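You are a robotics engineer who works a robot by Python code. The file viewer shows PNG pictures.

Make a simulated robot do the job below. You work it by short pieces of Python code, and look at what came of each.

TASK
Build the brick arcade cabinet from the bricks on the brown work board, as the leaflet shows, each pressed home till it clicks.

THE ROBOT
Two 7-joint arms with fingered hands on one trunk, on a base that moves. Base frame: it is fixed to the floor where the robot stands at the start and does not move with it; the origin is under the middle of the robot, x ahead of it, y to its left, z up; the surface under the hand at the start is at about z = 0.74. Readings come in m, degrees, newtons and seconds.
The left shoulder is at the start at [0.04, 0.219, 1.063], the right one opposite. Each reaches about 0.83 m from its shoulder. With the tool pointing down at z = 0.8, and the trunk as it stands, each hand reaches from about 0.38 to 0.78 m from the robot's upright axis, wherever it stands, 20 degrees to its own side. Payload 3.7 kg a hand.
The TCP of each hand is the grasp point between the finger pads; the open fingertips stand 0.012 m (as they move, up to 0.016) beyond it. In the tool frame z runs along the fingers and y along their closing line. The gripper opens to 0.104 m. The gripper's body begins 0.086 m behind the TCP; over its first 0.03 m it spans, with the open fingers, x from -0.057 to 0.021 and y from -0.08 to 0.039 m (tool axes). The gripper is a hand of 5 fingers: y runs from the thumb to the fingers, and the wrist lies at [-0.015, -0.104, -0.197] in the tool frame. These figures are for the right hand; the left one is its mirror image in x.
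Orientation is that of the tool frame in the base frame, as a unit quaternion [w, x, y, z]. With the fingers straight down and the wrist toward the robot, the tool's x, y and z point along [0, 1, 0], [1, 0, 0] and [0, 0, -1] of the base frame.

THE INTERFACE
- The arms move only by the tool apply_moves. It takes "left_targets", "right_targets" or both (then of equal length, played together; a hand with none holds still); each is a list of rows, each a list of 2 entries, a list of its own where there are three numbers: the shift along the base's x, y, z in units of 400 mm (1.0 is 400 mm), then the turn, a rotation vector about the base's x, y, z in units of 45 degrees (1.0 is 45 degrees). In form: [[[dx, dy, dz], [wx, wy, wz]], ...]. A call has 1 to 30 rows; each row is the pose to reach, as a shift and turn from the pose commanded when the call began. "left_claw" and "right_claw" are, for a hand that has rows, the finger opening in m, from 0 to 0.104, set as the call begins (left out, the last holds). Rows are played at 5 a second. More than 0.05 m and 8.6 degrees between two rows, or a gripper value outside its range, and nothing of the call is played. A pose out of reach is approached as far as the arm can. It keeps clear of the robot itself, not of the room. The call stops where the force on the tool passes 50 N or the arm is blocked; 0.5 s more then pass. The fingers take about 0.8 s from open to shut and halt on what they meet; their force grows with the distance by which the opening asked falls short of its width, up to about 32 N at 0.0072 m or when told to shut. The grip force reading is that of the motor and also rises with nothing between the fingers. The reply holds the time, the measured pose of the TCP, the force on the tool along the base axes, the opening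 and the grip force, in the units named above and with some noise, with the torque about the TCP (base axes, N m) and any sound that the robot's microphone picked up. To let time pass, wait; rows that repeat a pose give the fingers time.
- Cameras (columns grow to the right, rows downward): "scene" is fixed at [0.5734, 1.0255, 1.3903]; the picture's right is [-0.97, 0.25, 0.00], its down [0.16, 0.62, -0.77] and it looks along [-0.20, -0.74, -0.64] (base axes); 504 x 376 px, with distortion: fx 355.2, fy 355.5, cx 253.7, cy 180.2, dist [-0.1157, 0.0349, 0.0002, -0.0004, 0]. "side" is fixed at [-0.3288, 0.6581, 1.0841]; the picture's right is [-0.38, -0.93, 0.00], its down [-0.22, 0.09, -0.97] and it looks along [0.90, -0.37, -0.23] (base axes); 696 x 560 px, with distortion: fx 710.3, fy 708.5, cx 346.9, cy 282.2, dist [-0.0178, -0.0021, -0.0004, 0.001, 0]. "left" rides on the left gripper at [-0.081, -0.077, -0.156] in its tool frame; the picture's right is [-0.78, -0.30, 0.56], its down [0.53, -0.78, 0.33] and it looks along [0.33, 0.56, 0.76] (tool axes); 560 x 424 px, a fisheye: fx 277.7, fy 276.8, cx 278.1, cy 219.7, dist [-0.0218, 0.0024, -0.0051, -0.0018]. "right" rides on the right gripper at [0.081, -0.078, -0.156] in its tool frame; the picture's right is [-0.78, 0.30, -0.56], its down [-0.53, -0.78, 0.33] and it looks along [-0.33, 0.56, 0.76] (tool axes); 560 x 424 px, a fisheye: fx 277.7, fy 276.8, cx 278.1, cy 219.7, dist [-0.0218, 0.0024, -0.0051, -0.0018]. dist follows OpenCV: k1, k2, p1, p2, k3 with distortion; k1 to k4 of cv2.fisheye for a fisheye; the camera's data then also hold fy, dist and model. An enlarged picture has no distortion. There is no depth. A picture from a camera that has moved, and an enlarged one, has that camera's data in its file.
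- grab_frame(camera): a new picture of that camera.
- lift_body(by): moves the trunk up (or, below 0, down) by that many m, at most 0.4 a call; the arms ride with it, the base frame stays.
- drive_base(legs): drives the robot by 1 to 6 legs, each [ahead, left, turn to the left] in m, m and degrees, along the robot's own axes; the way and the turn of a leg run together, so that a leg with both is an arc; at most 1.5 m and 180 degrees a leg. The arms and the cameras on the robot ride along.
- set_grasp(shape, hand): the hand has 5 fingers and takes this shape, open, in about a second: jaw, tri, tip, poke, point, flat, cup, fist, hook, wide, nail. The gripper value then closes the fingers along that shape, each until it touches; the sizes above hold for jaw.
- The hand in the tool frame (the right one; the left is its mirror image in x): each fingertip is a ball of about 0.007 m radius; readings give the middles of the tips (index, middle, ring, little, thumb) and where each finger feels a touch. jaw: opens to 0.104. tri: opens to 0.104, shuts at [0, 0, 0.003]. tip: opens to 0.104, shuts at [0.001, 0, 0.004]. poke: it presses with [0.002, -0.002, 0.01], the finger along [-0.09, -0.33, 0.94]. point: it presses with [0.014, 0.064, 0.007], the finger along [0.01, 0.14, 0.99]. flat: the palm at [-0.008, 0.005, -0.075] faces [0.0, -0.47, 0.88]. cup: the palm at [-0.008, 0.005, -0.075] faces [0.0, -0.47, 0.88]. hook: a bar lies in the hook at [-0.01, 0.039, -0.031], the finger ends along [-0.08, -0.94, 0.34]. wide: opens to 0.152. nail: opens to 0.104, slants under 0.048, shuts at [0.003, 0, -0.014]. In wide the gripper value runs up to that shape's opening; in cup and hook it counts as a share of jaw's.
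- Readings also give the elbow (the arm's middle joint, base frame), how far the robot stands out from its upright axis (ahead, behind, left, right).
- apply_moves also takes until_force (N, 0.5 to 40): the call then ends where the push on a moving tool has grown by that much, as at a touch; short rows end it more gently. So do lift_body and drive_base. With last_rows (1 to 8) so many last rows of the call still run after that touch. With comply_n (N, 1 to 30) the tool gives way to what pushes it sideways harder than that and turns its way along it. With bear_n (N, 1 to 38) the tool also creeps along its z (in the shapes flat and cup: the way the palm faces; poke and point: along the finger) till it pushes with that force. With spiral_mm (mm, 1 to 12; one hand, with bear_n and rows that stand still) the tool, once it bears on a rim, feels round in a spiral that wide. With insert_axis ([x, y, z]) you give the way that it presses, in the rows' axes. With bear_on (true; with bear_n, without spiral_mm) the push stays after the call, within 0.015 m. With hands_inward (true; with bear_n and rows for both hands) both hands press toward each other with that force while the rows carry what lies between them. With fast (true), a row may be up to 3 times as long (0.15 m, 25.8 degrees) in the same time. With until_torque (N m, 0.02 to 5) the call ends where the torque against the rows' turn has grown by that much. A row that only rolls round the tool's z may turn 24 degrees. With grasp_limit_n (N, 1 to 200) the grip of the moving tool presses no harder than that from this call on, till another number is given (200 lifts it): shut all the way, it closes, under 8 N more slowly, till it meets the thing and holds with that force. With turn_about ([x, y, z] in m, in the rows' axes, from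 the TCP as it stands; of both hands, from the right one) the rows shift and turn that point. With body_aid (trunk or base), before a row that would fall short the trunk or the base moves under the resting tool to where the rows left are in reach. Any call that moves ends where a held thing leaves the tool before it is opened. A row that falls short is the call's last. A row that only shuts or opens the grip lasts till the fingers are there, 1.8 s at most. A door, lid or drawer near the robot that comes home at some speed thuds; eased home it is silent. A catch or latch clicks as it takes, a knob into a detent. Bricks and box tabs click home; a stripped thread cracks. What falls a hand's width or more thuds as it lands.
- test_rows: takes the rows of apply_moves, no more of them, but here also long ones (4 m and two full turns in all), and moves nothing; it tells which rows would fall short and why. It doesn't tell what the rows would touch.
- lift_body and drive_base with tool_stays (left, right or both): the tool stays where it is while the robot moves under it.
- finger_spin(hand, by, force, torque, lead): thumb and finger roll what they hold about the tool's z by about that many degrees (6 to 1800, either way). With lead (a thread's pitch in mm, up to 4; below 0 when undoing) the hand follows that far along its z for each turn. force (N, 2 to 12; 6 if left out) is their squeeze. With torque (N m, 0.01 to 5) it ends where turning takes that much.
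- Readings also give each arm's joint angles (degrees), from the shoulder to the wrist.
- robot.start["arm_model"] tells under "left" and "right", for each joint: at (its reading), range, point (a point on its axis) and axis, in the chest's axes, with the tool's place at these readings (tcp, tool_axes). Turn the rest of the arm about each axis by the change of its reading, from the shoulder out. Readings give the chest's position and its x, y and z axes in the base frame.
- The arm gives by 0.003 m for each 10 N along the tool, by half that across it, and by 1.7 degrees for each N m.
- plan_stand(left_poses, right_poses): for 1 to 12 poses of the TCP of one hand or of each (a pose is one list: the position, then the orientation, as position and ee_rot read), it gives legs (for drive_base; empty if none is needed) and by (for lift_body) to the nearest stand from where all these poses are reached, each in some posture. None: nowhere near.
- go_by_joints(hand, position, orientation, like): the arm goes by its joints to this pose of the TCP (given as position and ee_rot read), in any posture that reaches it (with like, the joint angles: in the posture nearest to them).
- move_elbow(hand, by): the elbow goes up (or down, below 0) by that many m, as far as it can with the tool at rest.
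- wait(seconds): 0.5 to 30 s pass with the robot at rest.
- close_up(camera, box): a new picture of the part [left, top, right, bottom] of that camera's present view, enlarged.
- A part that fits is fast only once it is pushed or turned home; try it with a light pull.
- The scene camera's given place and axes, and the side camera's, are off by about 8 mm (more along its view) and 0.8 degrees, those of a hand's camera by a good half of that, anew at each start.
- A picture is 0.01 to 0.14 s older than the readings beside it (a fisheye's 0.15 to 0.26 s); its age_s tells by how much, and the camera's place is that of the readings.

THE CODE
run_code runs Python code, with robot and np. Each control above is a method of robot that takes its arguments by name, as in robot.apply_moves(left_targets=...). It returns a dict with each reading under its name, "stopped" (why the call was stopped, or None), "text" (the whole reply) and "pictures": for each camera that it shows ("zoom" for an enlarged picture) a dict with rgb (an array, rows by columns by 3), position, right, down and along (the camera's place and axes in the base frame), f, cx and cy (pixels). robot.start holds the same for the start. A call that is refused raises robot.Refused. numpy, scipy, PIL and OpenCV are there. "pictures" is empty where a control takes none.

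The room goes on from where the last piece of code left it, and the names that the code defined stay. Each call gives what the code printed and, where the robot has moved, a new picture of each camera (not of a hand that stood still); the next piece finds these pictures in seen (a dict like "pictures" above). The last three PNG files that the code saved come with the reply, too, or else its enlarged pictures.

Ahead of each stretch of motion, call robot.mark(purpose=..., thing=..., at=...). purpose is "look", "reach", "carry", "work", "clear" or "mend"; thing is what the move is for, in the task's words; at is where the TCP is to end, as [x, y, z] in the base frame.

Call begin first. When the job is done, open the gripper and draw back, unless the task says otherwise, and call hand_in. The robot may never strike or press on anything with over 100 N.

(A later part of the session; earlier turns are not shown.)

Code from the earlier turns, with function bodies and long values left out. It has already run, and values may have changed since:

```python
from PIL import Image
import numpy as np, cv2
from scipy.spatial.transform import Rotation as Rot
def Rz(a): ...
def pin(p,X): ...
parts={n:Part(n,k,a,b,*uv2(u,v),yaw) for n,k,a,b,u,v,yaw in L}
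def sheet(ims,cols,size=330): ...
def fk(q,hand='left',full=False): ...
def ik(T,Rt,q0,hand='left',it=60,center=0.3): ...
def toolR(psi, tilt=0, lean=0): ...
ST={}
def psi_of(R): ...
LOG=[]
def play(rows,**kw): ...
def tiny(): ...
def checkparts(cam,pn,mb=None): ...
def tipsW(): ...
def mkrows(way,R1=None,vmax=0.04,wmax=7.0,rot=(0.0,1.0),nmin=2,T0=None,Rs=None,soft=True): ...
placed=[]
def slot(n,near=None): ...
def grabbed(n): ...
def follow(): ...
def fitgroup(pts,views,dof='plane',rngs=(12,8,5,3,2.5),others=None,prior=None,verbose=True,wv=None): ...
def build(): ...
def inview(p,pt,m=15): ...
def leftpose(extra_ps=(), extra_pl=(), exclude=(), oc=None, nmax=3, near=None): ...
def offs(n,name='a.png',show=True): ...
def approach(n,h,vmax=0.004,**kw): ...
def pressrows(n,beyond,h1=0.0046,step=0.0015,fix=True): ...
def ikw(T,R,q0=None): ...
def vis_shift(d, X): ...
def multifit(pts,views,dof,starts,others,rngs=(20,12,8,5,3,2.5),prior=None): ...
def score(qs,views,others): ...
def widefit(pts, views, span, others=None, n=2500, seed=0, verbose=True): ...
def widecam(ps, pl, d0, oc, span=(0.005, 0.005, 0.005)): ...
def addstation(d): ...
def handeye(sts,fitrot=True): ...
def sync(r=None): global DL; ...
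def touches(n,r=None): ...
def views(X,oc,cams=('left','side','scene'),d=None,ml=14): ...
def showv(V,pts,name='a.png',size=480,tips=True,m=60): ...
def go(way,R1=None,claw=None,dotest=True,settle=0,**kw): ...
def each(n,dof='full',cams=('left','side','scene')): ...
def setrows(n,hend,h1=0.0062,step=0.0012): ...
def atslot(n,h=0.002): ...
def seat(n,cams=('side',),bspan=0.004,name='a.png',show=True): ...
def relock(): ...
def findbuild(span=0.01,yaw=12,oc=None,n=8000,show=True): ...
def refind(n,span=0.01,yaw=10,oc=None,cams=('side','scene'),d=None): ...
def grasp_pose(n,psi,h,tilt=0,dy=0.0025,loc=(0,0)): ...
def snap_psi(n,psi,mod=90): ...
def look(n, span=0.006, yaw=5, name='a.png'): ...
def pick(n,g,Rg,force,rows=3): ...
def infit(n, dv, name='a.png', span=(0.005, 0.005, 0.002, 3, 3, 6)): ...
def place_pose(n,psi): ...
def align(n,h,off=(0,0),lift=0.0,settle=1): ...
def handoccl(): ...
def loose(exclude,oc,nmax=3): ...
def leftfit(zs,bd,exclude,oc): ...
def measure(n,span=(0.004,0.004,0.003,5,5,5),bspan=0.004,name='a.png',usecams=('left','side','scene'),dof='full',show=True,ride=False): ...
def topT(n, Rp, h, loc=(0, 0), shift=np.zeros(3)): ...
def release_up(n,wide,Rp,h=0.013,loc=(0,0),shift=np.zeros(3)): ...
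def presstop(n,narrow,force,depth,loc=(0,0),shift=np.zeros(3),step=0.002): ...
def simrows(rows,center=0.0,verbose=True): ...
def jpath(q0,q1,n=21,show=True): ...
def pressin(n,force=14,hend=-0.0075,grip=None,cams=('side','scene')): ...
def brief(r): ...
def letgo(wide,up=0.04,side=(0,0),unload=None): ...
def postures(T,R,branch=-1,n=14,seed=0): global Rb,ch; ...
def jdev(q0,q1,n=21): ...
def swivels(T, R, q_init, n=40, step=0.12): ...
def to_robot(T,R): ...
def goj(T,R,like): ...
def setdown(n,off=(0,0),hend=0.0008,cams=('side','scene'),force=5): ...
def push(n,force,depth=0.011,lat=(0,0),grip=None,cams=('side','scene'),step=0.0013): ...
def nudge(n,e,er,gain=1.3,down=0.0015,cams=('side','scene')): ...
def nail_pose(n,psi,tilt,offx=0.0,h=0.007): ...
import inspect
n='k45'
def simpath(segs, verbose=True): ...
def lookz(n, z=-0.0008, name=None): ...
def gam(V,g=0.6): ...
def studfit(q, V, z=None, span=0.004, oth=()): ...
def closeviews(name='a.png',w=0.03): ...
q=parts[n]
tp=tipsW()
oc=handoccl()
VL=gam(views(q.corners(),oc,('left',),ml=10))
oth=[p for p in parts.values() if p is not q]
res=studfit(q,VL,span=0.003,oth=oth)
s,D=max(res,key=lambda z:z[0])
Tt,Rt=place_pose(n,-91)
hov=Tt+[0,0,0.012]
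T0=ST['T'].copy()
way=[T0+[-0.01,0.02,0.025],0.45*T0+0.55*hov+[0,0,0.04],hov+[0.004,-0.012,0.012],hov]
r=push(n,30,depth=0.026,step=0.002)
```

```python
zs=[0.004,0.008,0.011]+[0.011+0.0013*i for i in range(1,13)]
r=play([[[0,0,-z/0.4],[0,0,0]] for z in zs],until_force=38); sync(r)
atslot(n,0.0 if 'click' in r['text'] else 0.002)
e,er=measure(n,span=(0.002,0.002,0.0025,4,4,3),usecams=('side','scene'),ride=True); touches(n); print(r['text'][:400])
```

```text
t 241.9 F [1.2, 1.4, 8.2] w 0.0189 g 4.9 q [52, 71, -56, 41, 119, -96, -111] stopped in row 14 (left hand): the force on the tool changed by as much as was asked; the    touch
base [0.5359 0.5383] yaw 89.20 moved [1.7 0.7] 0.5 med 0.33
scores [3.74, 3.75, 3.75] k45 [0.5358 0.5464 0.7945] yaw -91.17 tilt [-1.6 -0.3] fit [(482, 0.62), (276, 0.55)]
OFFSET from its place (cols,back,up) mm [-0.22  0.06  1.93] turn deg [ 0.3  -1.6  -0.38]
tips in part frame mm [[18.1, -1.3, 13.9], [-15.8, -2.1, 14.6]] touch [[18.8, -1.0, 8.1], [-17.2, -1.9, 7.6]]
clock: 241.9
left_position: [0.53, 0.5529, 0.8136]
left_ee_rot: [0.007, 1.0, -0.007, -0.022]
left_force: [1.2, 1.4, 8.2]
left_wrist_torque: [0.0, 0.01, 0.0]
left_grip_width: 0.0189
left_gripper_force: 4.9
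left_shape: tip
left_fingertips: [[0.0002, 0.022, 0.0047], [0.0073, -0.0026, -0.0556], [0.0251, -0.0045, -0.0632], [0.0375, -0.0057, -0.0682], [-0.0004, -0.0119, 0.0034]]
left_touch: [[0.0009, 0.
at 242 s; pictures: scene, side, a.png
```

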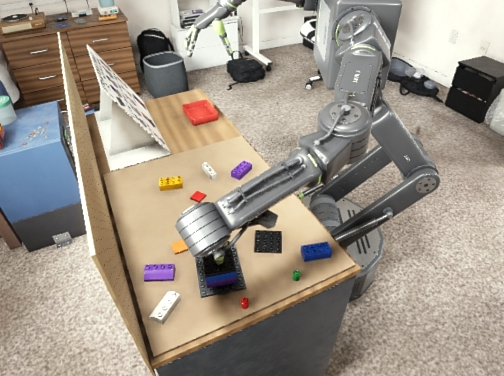

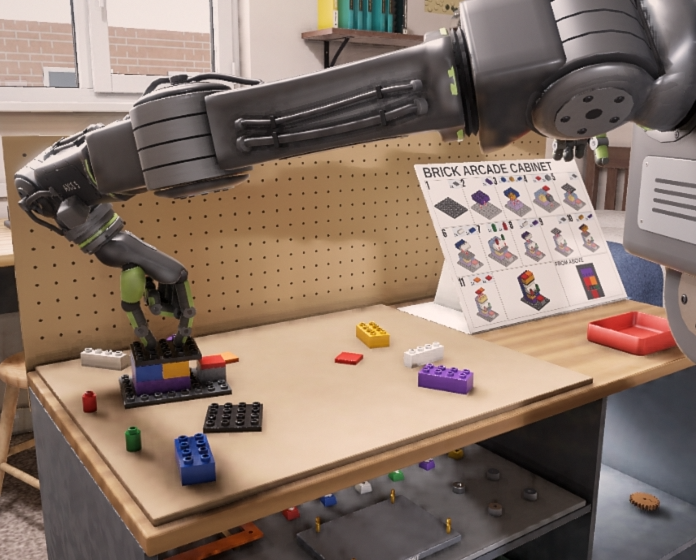

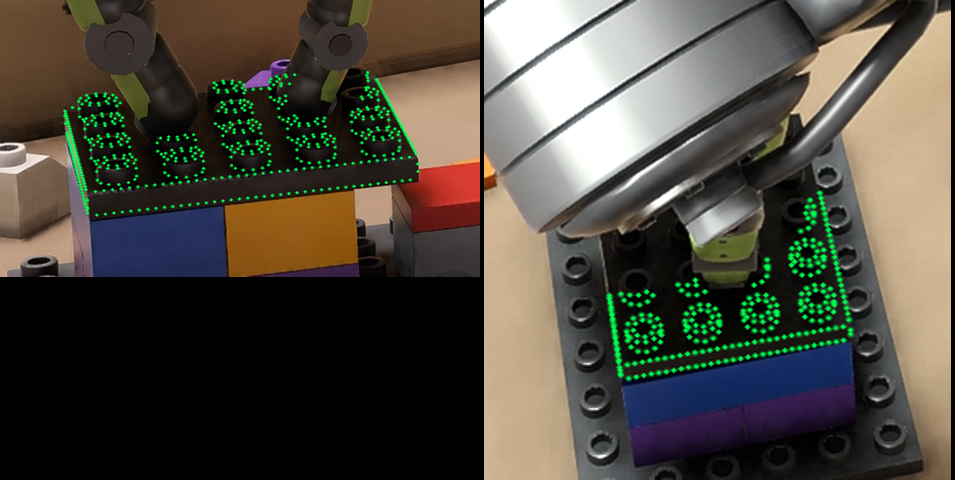

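```python
def gapviews(n,name='a.png',g=0.5,cams=('side','scene','left'),size=900):
    V=gam(views(parts[n].corners(),None,cams,ml=6),g); ims=[]
    for z,zz,_ in V:
        uv=pin(zz,parts[n].corners()); lo=np.maximum(uv.min(0)-40,0).astype(int); hi=(uv.max(0)+50).astype(int); im=z['rgb'][lo[1]:hi[1],lo[0]:hi[0]]
        sc=size/max(im.shape[:2]); ims.append(cv2.resize(im,None,fx=sc,fy=sc,interpolation=cv2.INTER_CUBIC))
    Image.fromarray(sheet(ims,2,size)).save(name)
gapviews(n)
```

```text
at 242 s; pictures: a.png
```

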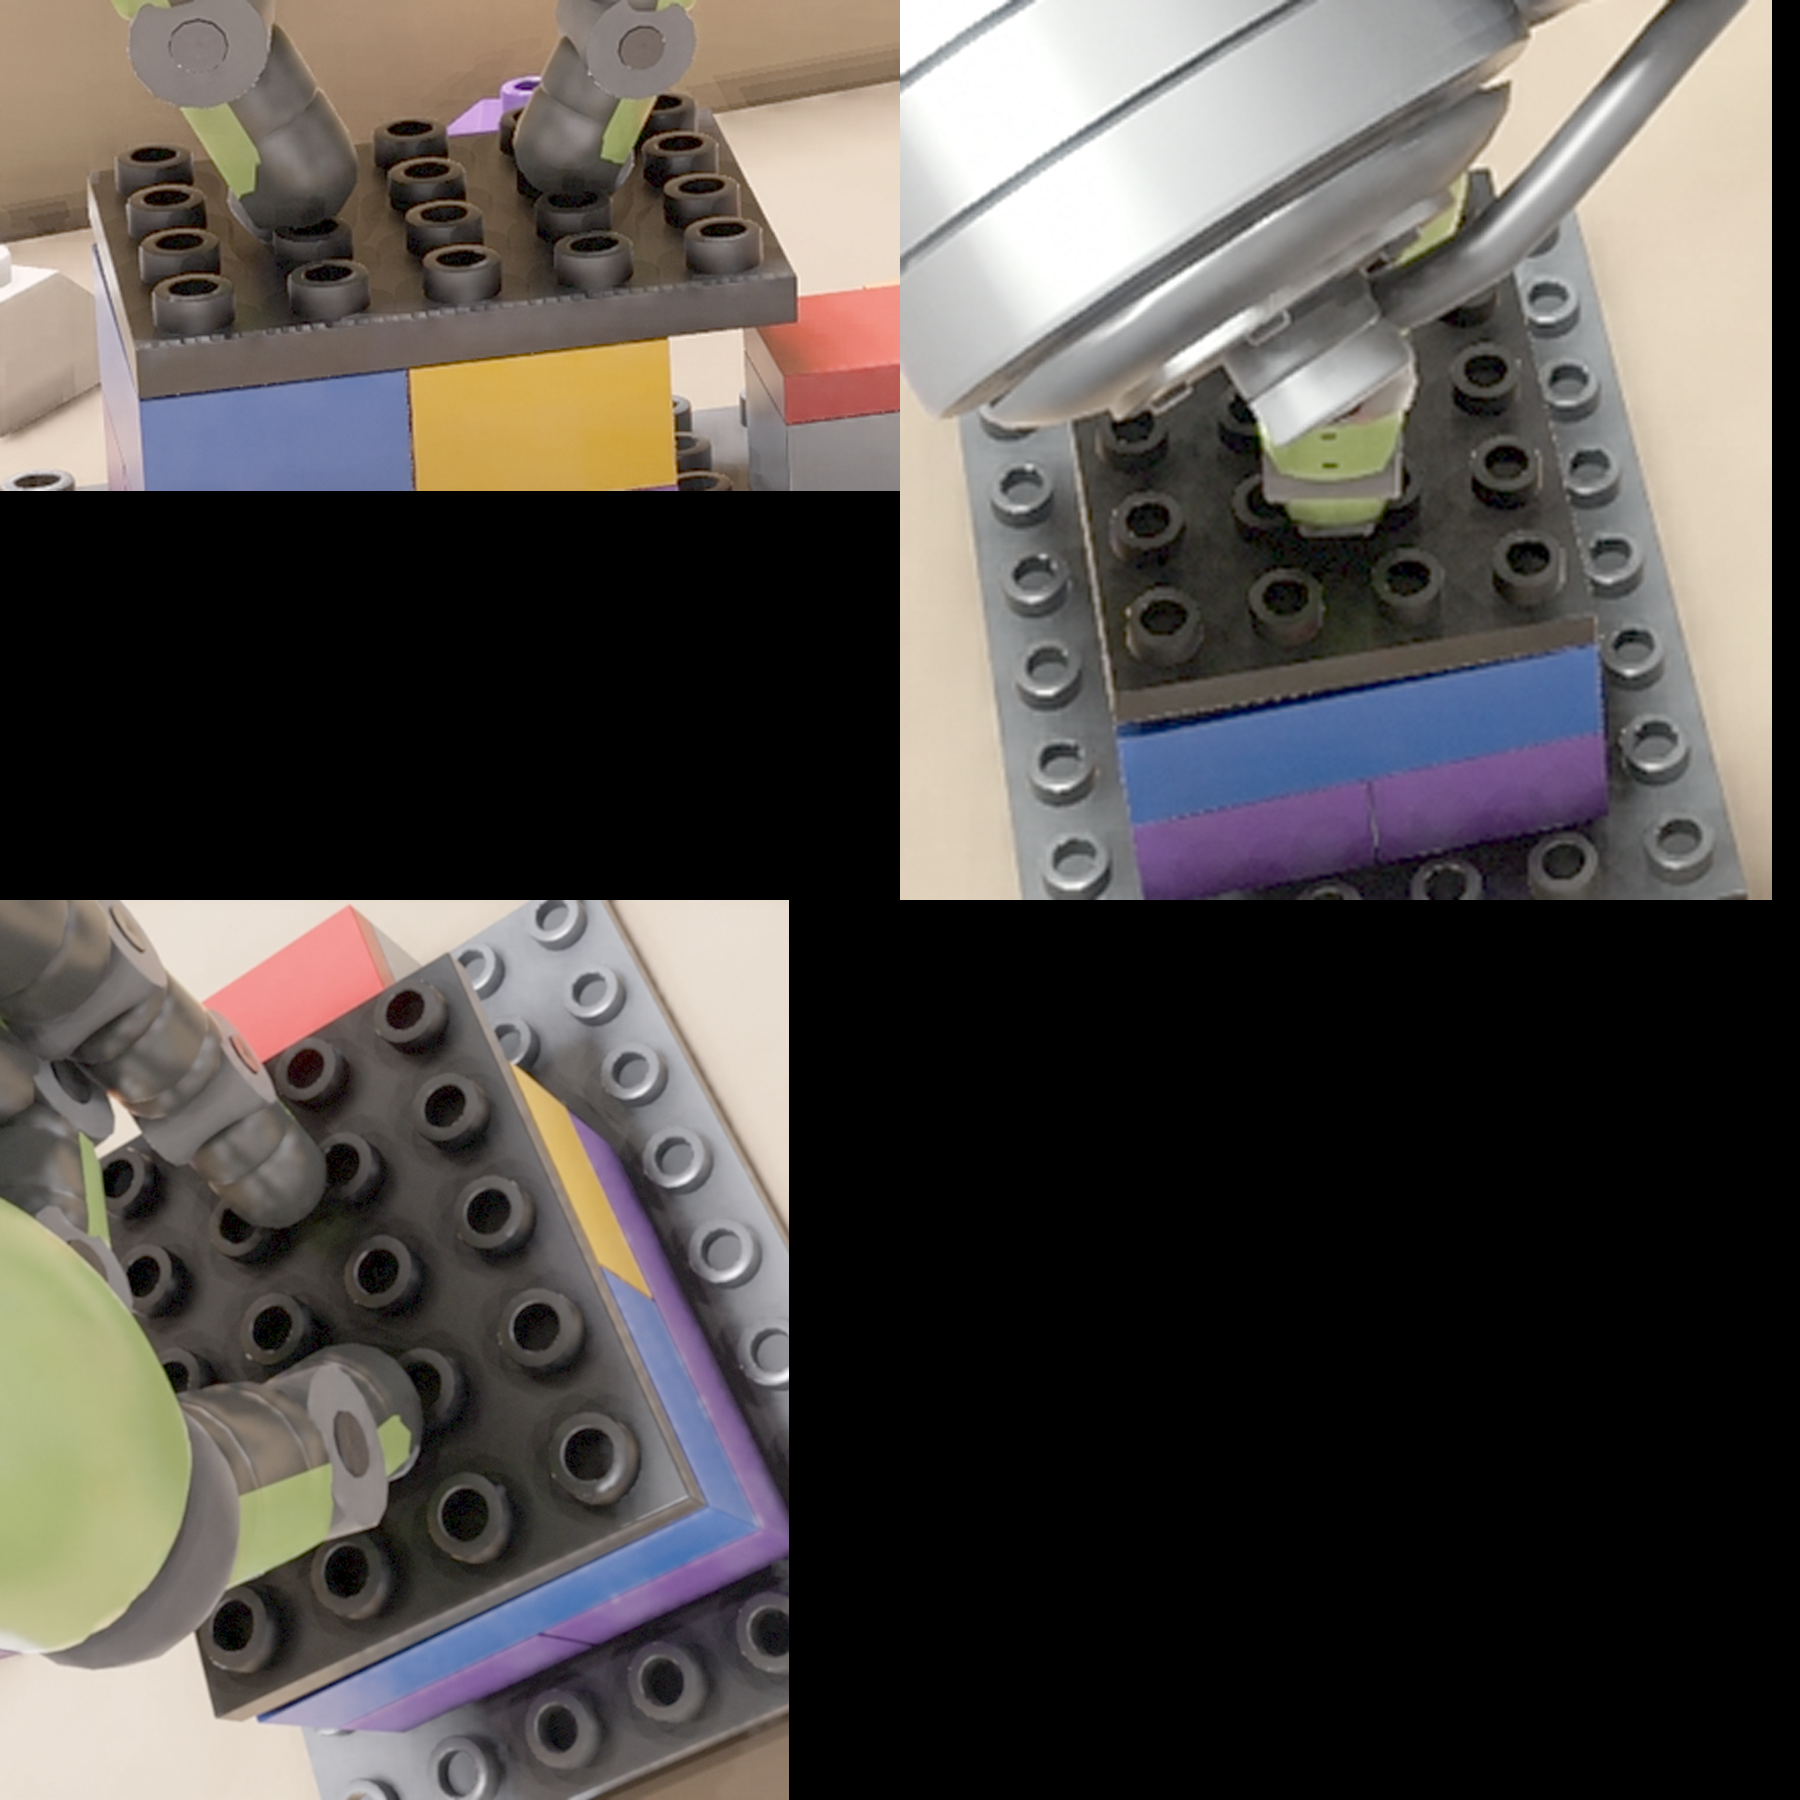

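```python
Rm=parts['base'].R@Rz(-np.pi/2); sh=Rm@np.array([0.016,0.0023,0]); T0=ST['T'].copy()
robot.mark(purpose='work',thing='press the far side of the black plate home',at=(T0+sh).tolist())
rows=[[[0,0,0.004/0.4],[0,0,0]],[[0,0,0.010/0.4],[0,0,0]],[((sh*0.3+[0,0,0.014])/0.4).tolist(),[0,0,0]],[((sh*0.8+[0,0,0.014])/0.4).tolist(),[0,0,0]],[((sh+[0,0,0.012])/0.4).tolist(),[0,0,0]]]
r=play(rows,left_claw=0.025,grasp_limit_n=200); sync(r); touches(n); print(((ST['T']-T0-sh)*1000).round(1))
d=T0+sh-ST['T']
zs=[0.003,0.006,0.009,0.012,0.015,0.018,0.021]+[0.021+0.0016*i for i in range(1,12)]
rows=[[[d[0]/0.4,d[1]/0.4,-z/0.4],[0,0,0]] for z in zs]
r=play(rows,left_claw=0.0175,until_force=36); sync(r)
atslot(n,0.0 if 'click' in r['text'] else 0.001)
e,er=measure(n,span=(0.002,0.002,0.0025,4,4,3),usecams=('side','scene'),ride=True,show=False); touches(n); gapviews(n,size=700)
```

```text
t 243.9 F [-0.5, -0.2, -0.7] w 0.0231 g 0.1 q [58, 67, -56, 33, 113, -100, -112]    
tips in part frame mm [[11.1, 16.8, 21.8], [-29.0, 16.8, 22.8]] touch []
[2.  1.7 8.3]
t 247.1 F [1.0, -0.7, 8.4] w 0.0553 g 0.0 q [56, 66, -54, 32, 113, -99, -113] stopped in row 13 (left hand): the force on the tool changed by as much as was asked; the    touch
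base [0.5391 0.5395] yaw 89.52 moved [3.3 1.1] 0.3 med 0.44
scores [2.51, 2.51, 2.51] k45 [0.5393 0.5502 0.7925] yaw -90.28 tilt [-0.1 -1.1] fit [(327, 0.96), (221, 0.71)]
OFFSET from its place (cols,back,up) mm [ 0.12  2.72 -0.06] turn deg [ 1.11 -0.06  0.2 ]
tips in part frame mm [[35.0, 14.3, 13.1], [-35.0, 15.0, 12.7]] touch [[-38.8, 11.8, 5.5]]
at 248 s; pictures: scene, left, side, a.png
```

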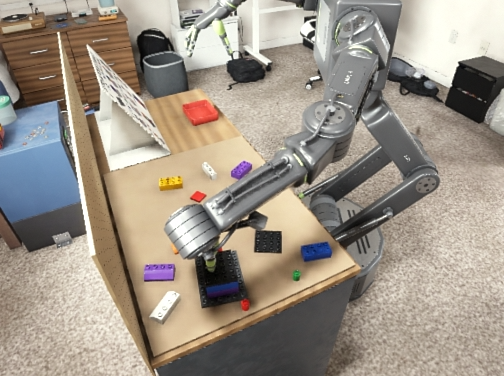

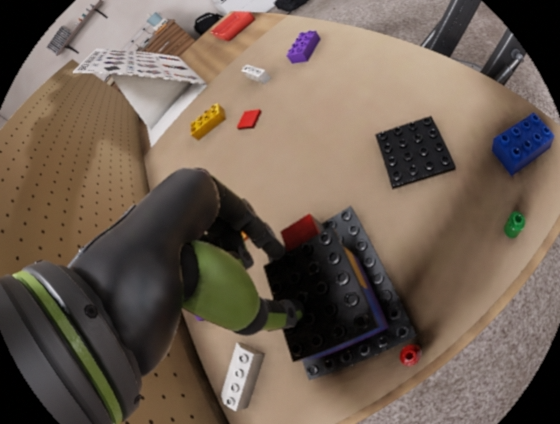

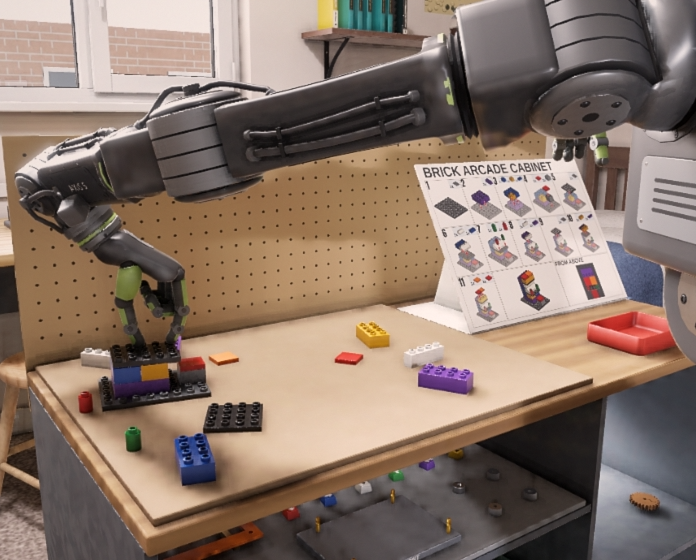

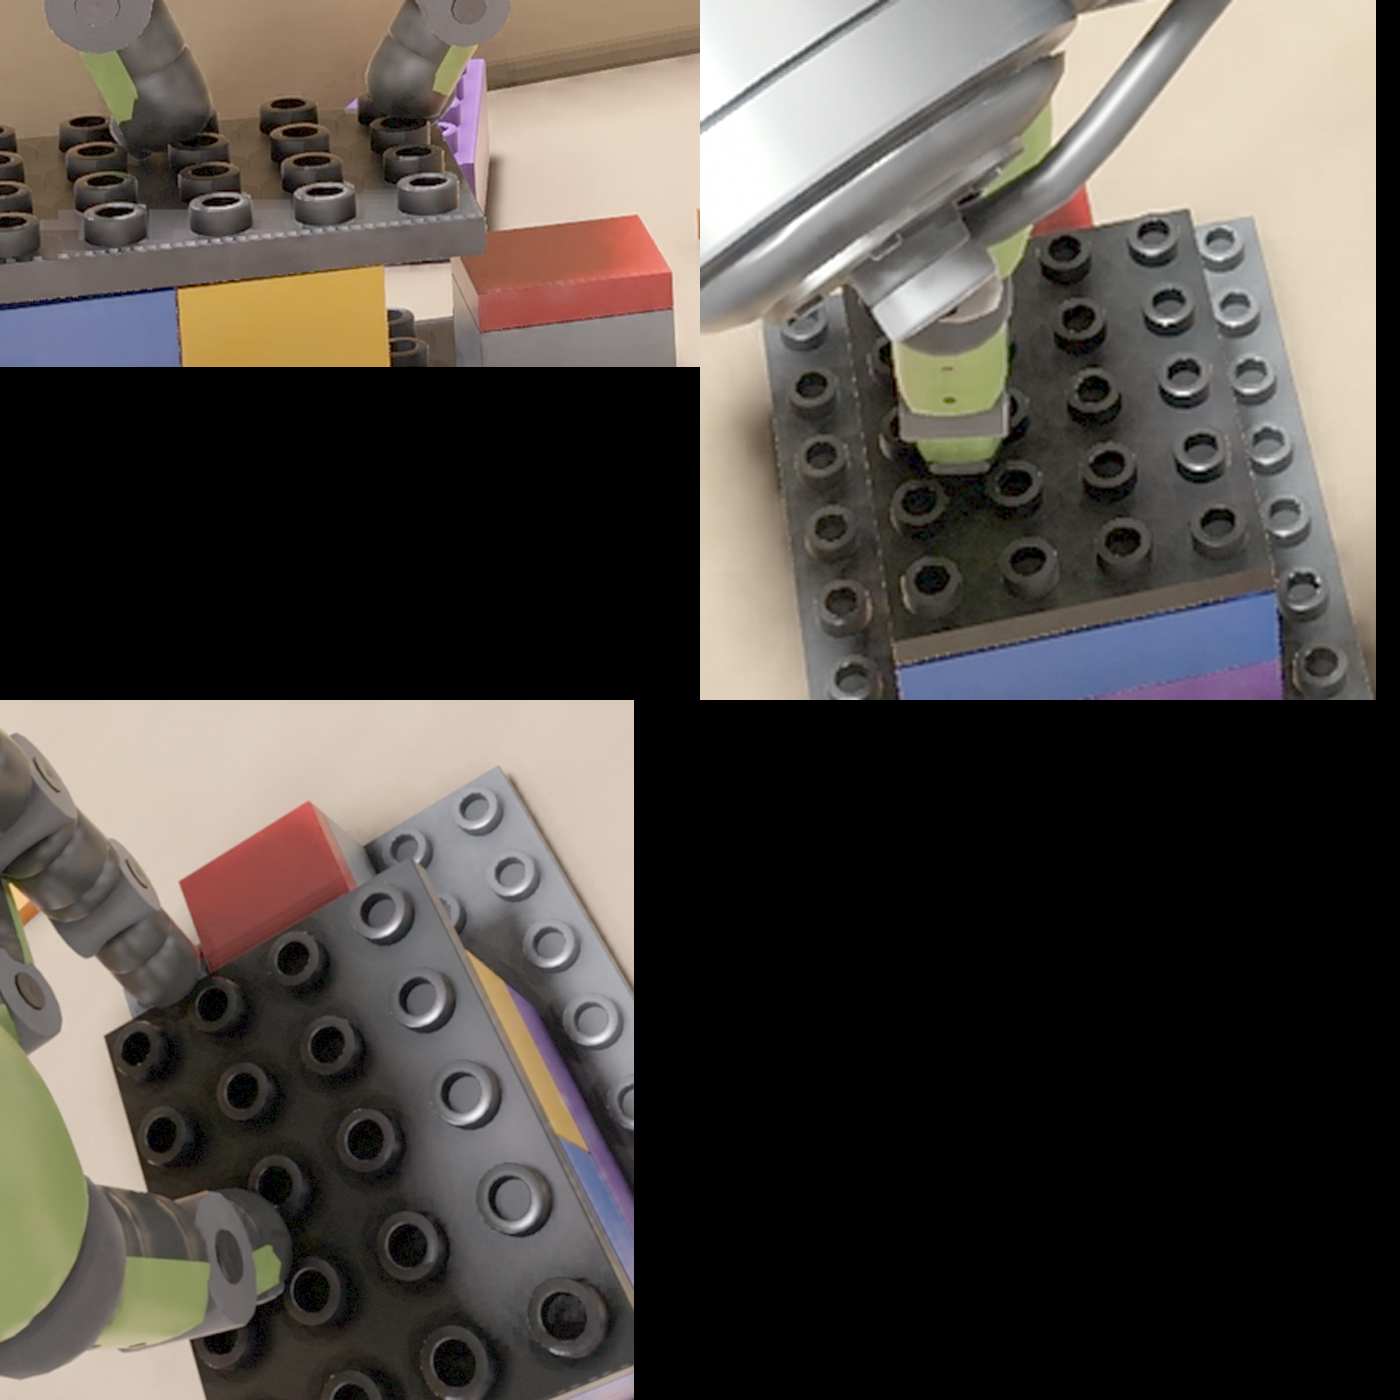

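```python
print(LOG[-1]['text'])
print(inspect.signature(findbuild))
parts['base'].t[:2]+=[0.002,0.026]; relock()
findbuild(0.01,5,True)
atslot(n,0.0005)
e,er=measure(n,span=(0.002,0.002,0.002,3,3,2),usecams=('side','scene'),ride=True,show=False)
refind('rred')
gapviews(n,'b.png',size=900)
```

```text
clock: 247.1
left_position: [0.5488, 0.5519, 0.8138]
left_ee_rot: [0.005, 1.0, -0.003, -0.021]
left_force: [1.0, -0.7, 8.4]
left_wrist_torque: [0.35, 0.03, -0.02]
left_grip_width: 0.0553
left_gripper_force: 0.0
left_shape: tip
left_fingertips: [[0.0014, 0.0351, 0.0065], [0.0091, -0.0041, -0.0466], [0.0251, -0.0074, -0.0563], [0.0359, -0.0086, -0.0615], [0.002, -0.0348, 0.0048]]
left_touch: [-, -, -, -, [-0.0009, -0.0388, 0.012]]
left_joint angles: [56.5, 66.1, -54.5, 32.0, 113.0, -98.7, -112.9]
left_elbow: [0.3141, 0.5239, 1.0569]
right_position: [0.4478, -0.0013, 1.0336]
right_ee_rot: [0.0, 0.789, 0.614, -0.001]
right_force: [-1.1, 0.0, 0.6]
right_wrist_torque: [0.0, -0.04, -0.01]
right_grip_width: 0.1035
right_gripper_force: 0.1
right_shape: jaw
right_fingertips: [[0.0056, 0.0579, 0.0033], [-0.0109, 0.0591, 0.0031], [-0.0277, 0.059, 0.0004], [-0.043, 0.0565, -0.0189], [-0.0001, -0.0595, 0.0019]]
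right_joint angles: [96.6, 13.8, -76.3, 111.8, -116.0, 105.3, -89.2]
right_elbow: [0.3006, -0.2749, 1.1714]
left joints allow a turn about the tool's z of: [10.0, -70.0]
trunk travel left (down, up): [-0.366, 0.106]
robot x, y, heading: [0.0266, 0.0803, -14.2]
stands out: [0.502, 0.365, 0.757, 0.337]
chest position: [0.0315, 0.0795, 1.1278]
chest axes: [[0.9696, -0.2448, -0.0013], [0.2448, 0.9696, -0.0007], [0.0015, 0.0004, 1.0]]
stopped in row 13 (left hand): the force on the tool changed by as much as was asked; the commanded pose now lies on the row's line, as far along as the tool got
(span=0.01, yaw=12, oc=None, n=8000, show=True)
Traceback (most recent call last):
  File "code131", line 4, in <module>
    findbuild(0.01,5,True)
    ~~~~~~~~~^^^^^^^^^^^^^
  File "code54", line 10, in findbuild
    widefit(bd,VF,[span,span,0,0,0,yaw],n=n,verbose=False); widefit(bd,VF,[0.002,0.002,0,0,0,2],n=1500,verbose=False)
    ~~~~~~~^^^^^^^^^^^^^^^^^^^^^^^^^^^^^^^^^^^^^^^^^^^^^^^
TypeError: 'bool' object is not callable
at 248 s; pictures: 933_zoom.png, 934_zoom.png
```

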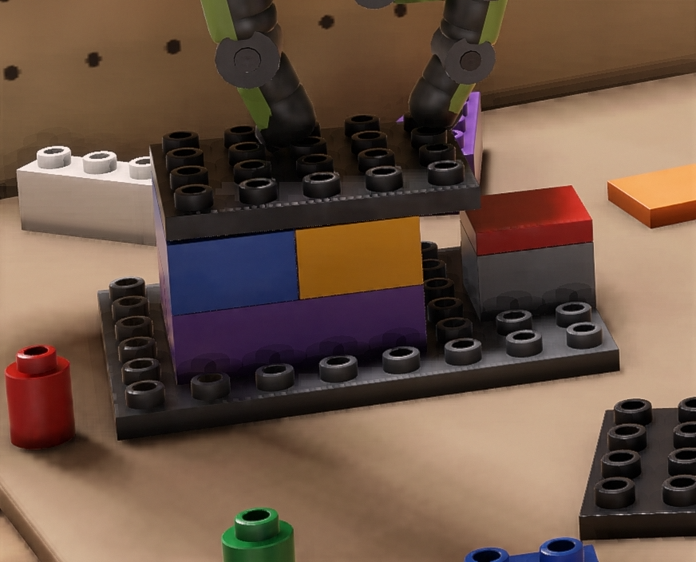

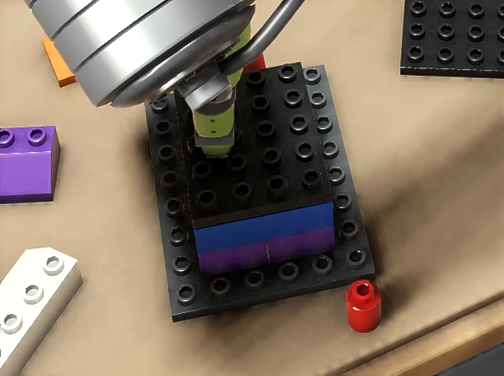

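```python
atslot(n,0.0005); placed.append(n)
findbuild(0.012,6,oc=handoccl(),show=False)
placed.remove(n)
e,er=measure(n,span=(0.002,0.002,0.002,3,3,2),usecams=('side','scene'),ride=True,show=True)
refind('rred')
gapviews(n,'b.png',size=900)
```

```text
base [0.5377 0.5635] yaw 89.15 moved [-3.4 -2. ] -0.4 med 0.58
base [0.5378 0.5635] yaw 89.16 moved [0.1 0. ] 0.0 med 0.54
scores [3.73, 3.73, 3.73] k45 [0.5379 0.5715 0.7931] yaw -90.92 tilt [-0.  -1.2] fit [(621, 0.4), (472, 0.36)]
OFFSET from its place (cols,back,up) mm [-0.05  0.02  0.48] turn deg [ 1.16 -0.02 -0.09]
rred [0.5005 0.6453 0.7478] yaw 0.00 tilt [0. 0.] fit [(76, 0.49), (83, 0.34)]
   moved [-0.   4.3] 0.0
at 248 s; pictures: a.png, b.png
```

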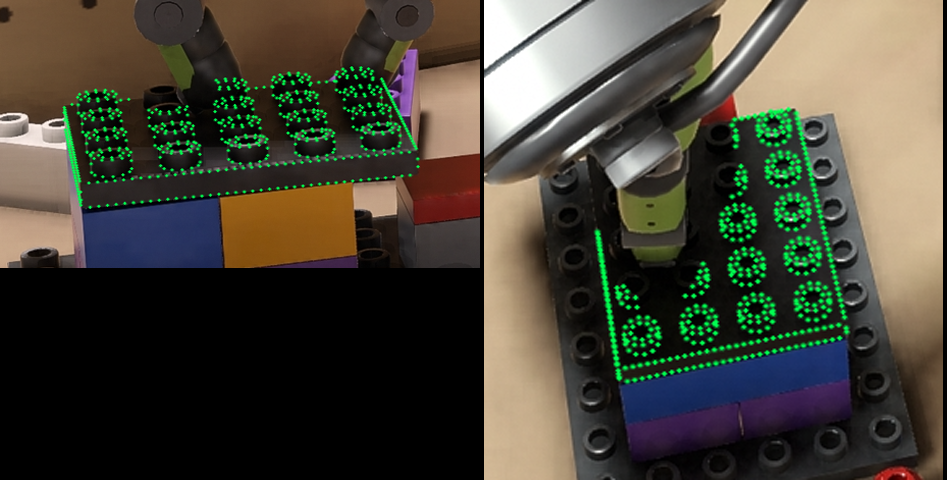

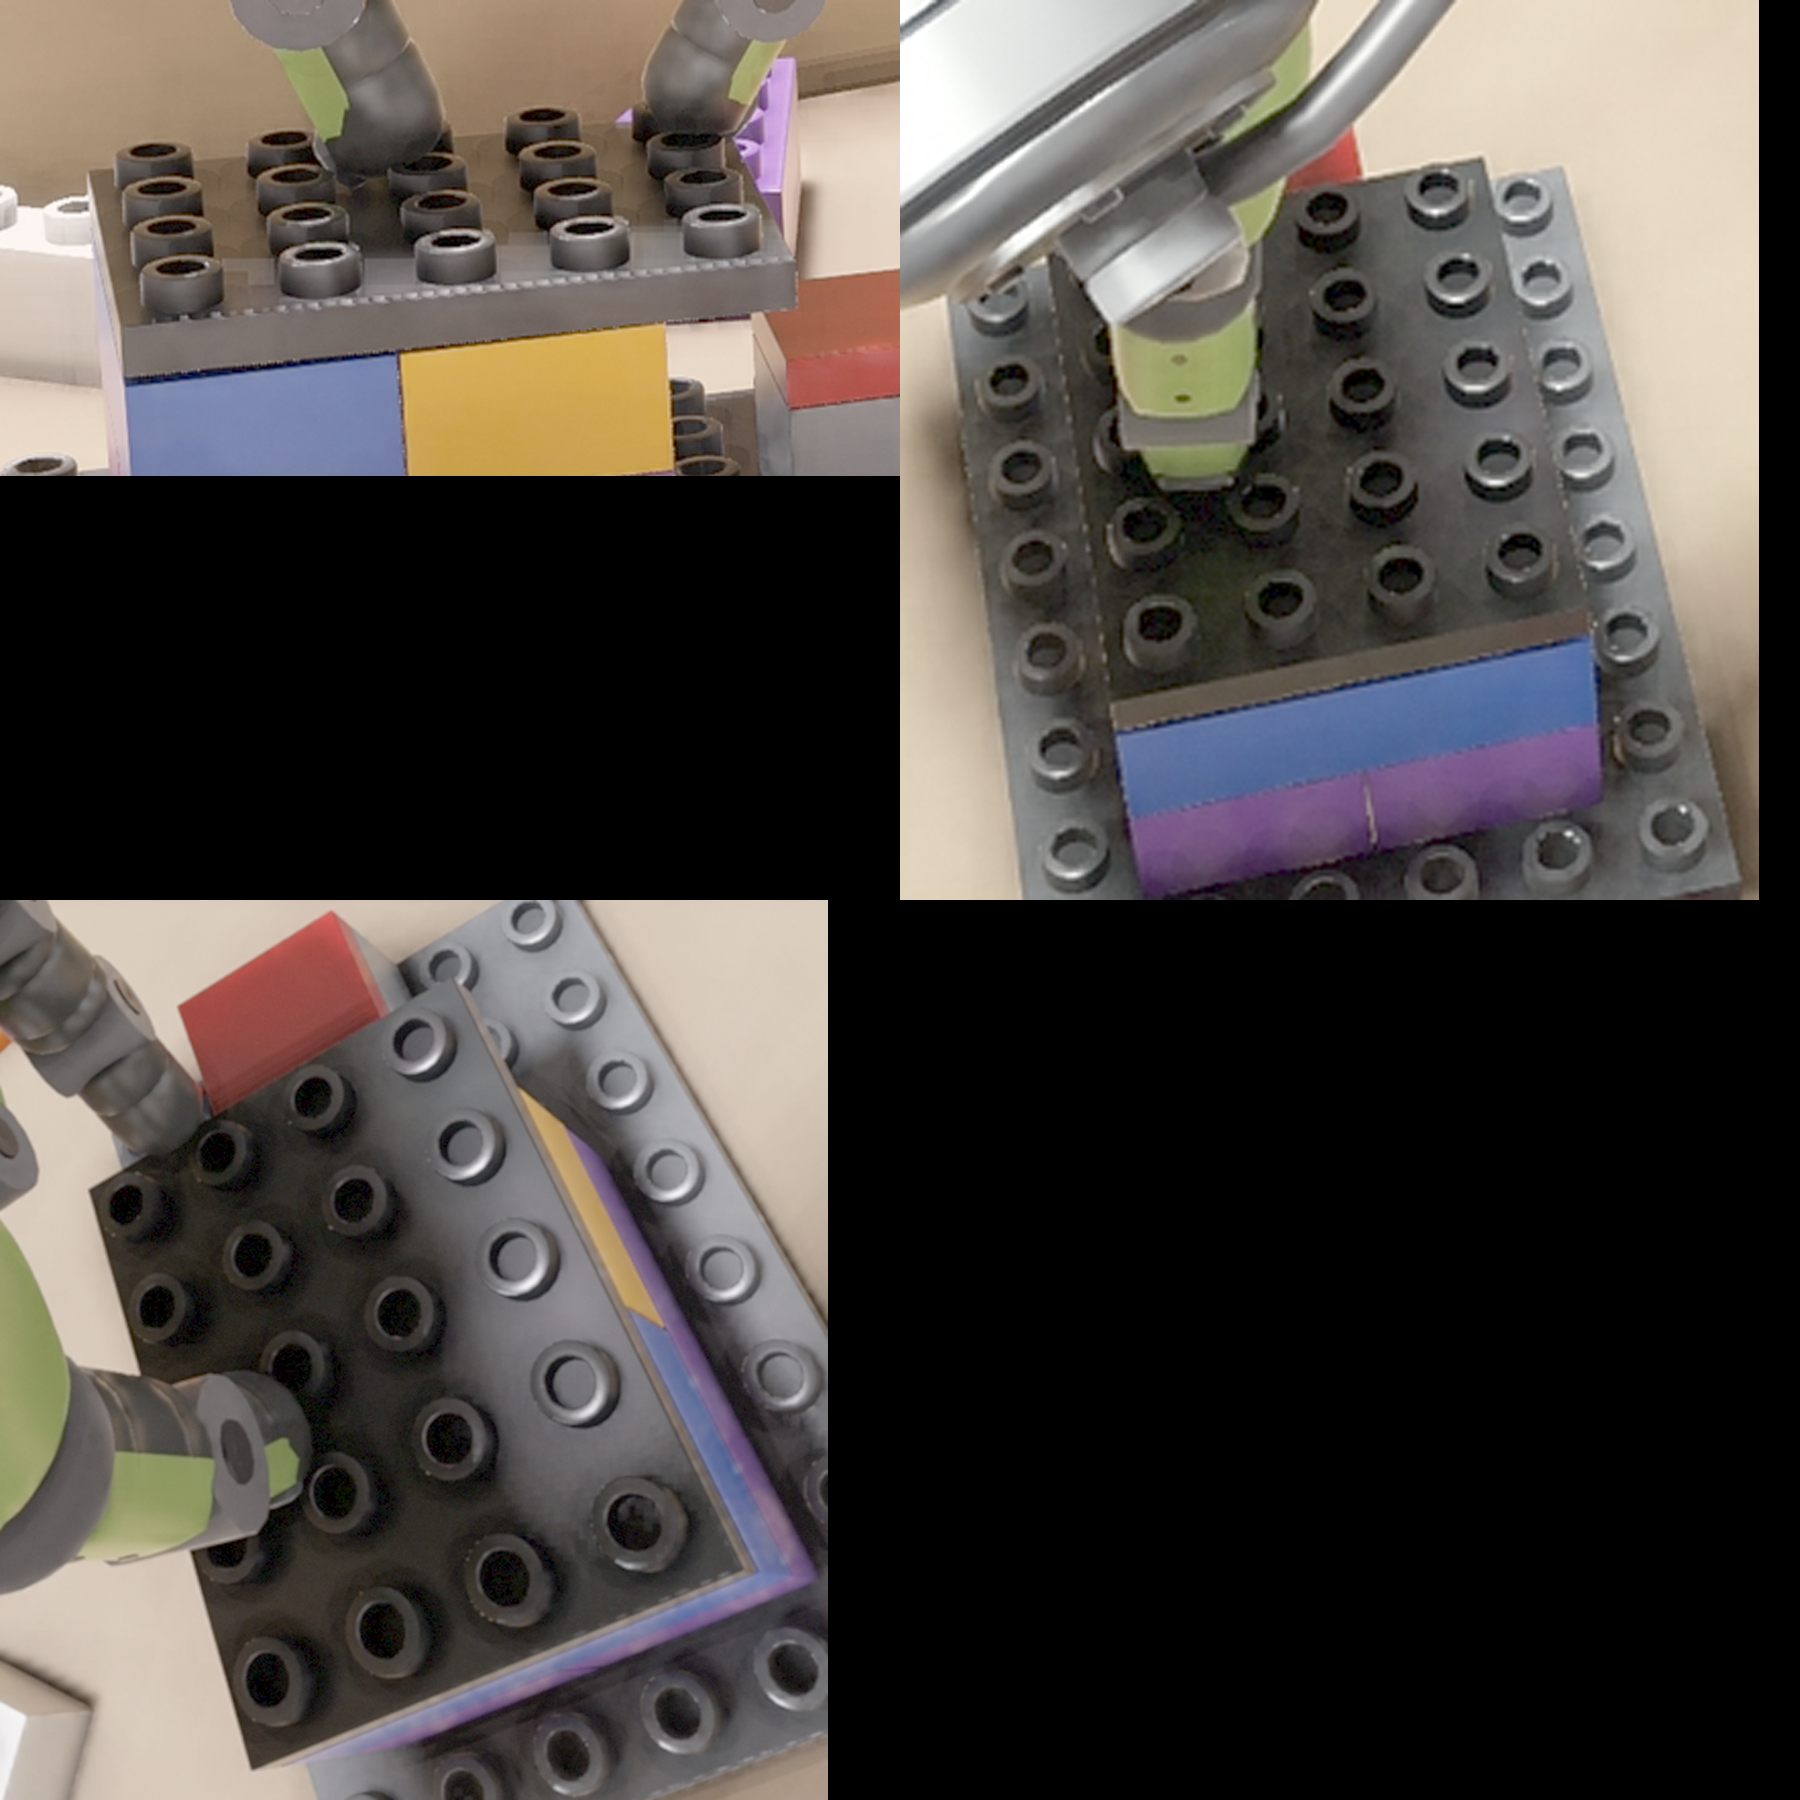

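```python
def gapT(n,Rp,loc,h=0.0):
    # TCP that puts the two balls h above where they rest in stud gaps on the seated part; loc in (cols,back) axes from its middle
    Rm=parts['base'].R@Rz(-np.pi/2); t,_=slot(n,near=parts[n].R)
    return t+Rm@np.array([loc[0],loc[1],0])+[0,0,parts[n].h()+0.0092+h]-Rp@np.array([0,-0.0005,0.0035])
Rp=toolR(parts['base'].yaw-90)@Rot.from_euler('x',-1.0,degrees=True).as_matrix()
T0=ST['T'].copy(); Tg=gapT(n,Rp,(0,0.024)); print(T0,Tg)
way=[T0+[0,0,0.014],0.5*(T0+Tg)+[0,0,0.02],Tg+[0,0,0.014]]
q=parts['blueB']; gB,RB=grasp_pose('blueB',snap_psi('blueB',0),0.012)
gW,RW=grasp_pose('wslope',50.6,0.012)
rows,o=simpath([([T0+[0,0,0.014]],ST['R'],{}),(way[1:],Rp,{}),([Tg+[0,-0.025,0]],Rp,{}),([Tg+[0.03,0,0.04],gW+[0,0,0.06],gW],RW,{})])
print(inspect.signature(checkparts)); tiny()
```

```text
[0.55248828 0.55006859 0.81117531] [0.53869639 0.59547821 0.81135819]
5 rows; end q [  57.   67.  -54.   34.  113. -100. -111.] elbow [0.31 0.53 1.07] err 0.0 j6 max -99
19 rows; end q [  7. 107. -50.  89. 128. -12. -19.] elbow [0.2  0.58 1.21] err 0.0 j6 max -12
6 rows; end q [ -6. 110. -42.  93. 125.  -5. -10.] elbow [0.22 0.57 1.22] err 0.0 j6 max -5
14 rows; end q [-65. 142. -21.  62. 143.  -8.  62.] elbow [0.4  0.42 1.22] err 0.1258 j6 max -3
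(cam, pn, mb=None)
at 248 s; pictures: z.png
```

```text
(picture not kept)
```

```python
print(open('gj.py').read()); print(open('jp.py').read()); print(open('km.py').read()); tiny()
```

```text
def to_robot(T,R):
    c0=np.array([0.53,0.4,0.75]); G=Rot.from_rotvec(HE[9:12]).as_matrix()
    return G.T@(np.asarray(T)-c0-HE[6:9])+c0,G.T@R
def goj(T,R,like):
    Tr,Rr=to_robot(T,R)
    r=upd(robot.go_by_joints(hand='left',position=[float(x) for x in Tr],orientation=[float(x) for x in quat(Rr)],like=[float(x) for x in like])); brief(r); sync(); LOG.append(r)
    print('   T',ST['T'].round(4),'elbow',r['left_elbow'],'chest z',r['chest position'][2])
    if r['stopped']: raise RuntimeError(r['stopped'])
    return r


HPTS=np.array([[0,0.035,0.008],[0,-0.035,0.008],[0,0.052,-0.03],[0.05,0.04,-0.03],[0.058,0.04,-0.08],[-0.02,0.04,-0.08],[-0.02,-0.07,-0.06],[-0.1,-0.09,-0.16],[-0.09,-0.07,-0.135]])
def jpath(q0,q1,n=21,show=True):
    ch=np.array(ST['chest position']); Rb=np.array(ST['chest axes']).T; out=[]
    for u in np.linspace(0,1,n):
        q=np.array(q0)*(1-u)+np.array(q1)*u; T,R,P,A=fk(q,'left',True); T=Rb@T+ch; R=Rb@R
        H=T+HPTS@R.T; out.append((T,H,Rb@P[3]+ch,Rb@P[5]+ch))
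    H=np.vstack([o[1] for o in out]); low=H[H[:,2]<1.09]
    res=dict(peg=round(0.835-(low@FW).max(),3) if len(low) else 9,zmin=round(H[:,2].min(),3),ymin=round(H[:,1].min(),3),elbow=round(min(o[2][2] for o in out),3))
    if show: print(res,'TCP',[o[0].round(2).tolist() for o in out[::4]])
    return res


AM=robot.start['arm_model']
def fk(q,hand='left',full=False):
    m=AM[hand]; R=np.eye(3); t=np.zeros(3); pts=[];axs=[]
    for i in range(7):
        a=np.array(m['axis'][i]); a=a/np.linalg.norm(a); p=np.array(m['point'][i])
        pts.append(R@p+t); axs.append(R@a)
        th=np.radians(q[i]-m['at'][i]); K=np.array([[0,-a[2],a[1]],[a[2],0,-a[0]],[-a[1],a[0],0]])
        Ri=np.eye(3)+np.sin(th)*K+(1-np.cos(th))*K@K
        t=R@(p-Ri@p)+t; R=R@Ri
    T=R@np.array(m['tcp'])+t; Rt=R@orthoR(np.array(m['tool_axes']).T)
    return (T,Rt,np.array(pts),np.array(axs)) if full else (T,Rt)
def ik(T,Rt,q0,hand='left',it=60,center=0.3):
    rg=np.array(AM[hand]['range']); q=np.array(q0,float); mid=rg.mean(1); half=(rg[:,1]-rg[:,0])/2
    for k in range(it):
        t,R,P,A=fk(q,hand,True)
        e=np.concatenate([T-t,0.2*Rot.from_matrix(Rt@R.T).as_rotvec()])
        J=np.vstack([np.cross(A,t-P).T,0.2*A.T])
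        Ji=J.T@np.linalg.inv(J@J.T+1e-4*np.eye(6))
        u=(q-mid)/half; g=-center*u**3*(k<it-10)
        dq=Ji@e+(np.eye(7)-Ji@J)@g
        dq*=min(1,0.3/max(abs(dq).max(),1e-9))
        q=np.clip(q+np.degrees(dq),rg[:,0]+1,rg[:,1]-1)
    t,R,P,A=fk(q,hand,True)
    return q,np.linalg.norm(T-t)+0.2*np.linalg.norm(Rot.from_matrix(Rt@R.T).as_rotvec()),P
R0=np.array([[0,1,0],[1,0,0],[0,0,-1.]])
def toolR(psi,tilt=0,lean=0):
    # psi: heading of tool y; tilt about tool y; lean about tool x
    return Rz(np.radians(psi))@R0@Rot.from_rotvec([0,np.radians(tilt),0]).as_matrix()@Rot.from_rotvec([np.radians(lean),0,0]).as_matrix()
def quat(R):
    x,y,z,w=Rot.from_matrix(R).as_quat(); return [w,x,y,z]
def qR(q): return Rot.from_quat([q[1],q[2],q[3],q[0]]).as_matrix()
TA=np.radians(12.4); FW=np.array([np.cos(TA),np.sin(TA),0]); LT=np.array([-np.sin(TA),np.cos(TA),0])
at 248 s; pictures: z.png
```

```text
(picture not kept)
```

```python
def chest():
    return np.array(ST['chest position']),np.array(ST['chest axes']).T
def elbowz(q):
    ch,Rb=chest(); return (Rb@fk(q,'left',True)[2][3]+ch)
def swivel_by(q,dz):
    q=np.array(q,float); T,R=fk(q); z0=elbowz(q)[2]
    for i in range(400):
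        t,Rr,P,A=fk(q,'left',True); J=np.vstack([np.cross(A,t-P).T,0.2*A.T]); nv=np.linalg.svd(J)[2][-1]
        z=elbowz(q)[2]
        if (z-z0-dz)*np.sign(dz)>=0: break
        dzn=elbowz(q+nv)[2]-z
        if abs(dzn)<1e-5: break
        q=ik(T,R,q+nv*np.sign(dzn*dz),it=3,center=0)[0]
    return q
def simq(q,segs,verbose=True):
    ch,Rb=chest(); q=np.array(q,float); T,R=fk(q); Tc,Rc=Rb@T+ch,Rb@R; out=[]
    for way,R1,kw in segs:
        rows=mkrows(way,R1,T0=Tc,Rs=Rc,**kw); qs=[];es=[]
        for a,w in rows:
            T=Tc+np.array(a)*0.4; Rr=Rot.from_rotvec(np.radians(np.array(w)*45)).as_matrix()@Rc
            q,e,P=ik(Rb.T@(T-ch),Rb.T@Rr,q,it=14,center=0); qs.append(q); es.append(e)
        Tc,Rc=np.array(way[-1]),R1; qs=np.array(qs); out.append(qs)
        if verbose: print('  ',len(rows),'rows; end q',q.round(),'elbow',elbowz(q).round(2),'err',round(max(es),4),'j6 max',round(qs[:,5].max()),'max step',np.abs(np.diff(qs,axis=0)).max().round() if len(qs)>1 else 0)
    return q,out
q0=np.array(ST['left_joint angles'])
for dz in(-0.03,-0.06,-0.09):
    q1=swivel_by(q0,dz); print(dz,q1.round(),elbowz(q1).round(3))
    simq(q1,[([T0+[0,0,0.014]]+way[1:],Rp,{}),([Tg+[0,-0.025,0]],Rp,{}),([Tg+[0.03,0,0.04],gW+[0,0,0.06],gW],RW,{}),([gW+[0,0,0.06],Tg+[0,-0.05,0.02]],Rp,{})])
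tiny()
```

```text
-0.03 [  46.   60.  -16.   32.   84. -107. -112.] [0.318 0.51  1.029]
   19 rows; end q [-30.  62.  39.  88.  70. -57.  -6.] elbow [0.14 0.57 1.  ] err 0.0 j6 max -57 max step 9.0
   6 rows; end q [-29.  61.  35.  92.  66. -56.  -1.] elbow [0.14 0.57 1.  ] err 0.0 j6 max -56 max step 2.0
   14 rows; end q [ 30.  57. -19.  58.  29. -64.  56.] elbow [0.29 0.51 0.98] err 0.0 j6 max -55 max step 22.0
   14 rows; end q [-33.  64.  37.  98.  65. -57.   6.] elbow [0.14 0.58 1.01] err 0.0 j6 max -45 max step 22.0
-0.06 [  47.   51.   17.   32.   50. -114. -116.] [0.335 0.484 1.008]
   19 rows; end q [ 16.  31.  55.  88.  30. -93. -36.] elbow [0.25 0.43 0.88] err 0.0014 j6 max -93 max step 7.0
   6 rows; end q [ 14.  27.  53.  92.  29. -92. -35.] elbow [0.24 0.42 0.87] err 0.0 j6 max -92 max step 2.0
   14 rows; end q [ 37.  27.  37.  58. -16. -67.  20.] elbow [0.33 0.39 0.92] err 0.0 j6 max -67 max step 8.0
   14 rows; end q [ 15.  26.  51.  98.  28. -96. -30.] elbow [0.24 0.41 0.86] err 0.0 j6 max -68 max step 7.0
-0.09 [  47.   51.   17.   32.   50. -114. -116.] [0.335 0.484 1.008]
   19 rows; end q [ 16.  31.  55.  88.  30. -93. -36.] elbow [0.25 0.43 0.88] err 0.0014 j6 max -93 max step 7.0
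   6 rows; end q [ 14.  27.  53.  92.  29. -92. -35.] elbow [0.24 0.42 0.87] err 0.0 j6 max -92 max step 2.0
   14 rows; end q [ 37.  27.  37.  58. -16. -67.  20.] elbow [0.33 0.39 0.92] err 0.0 j6 max -67 max step 8.0
   14 rows; end q [ 15.  26.  51.  98.  28. -96. -30.] elbow [0.24 0.41 0.86] err 0.0 j6 max -68 max step 7.0
at 248 s; pictures: z.png
```

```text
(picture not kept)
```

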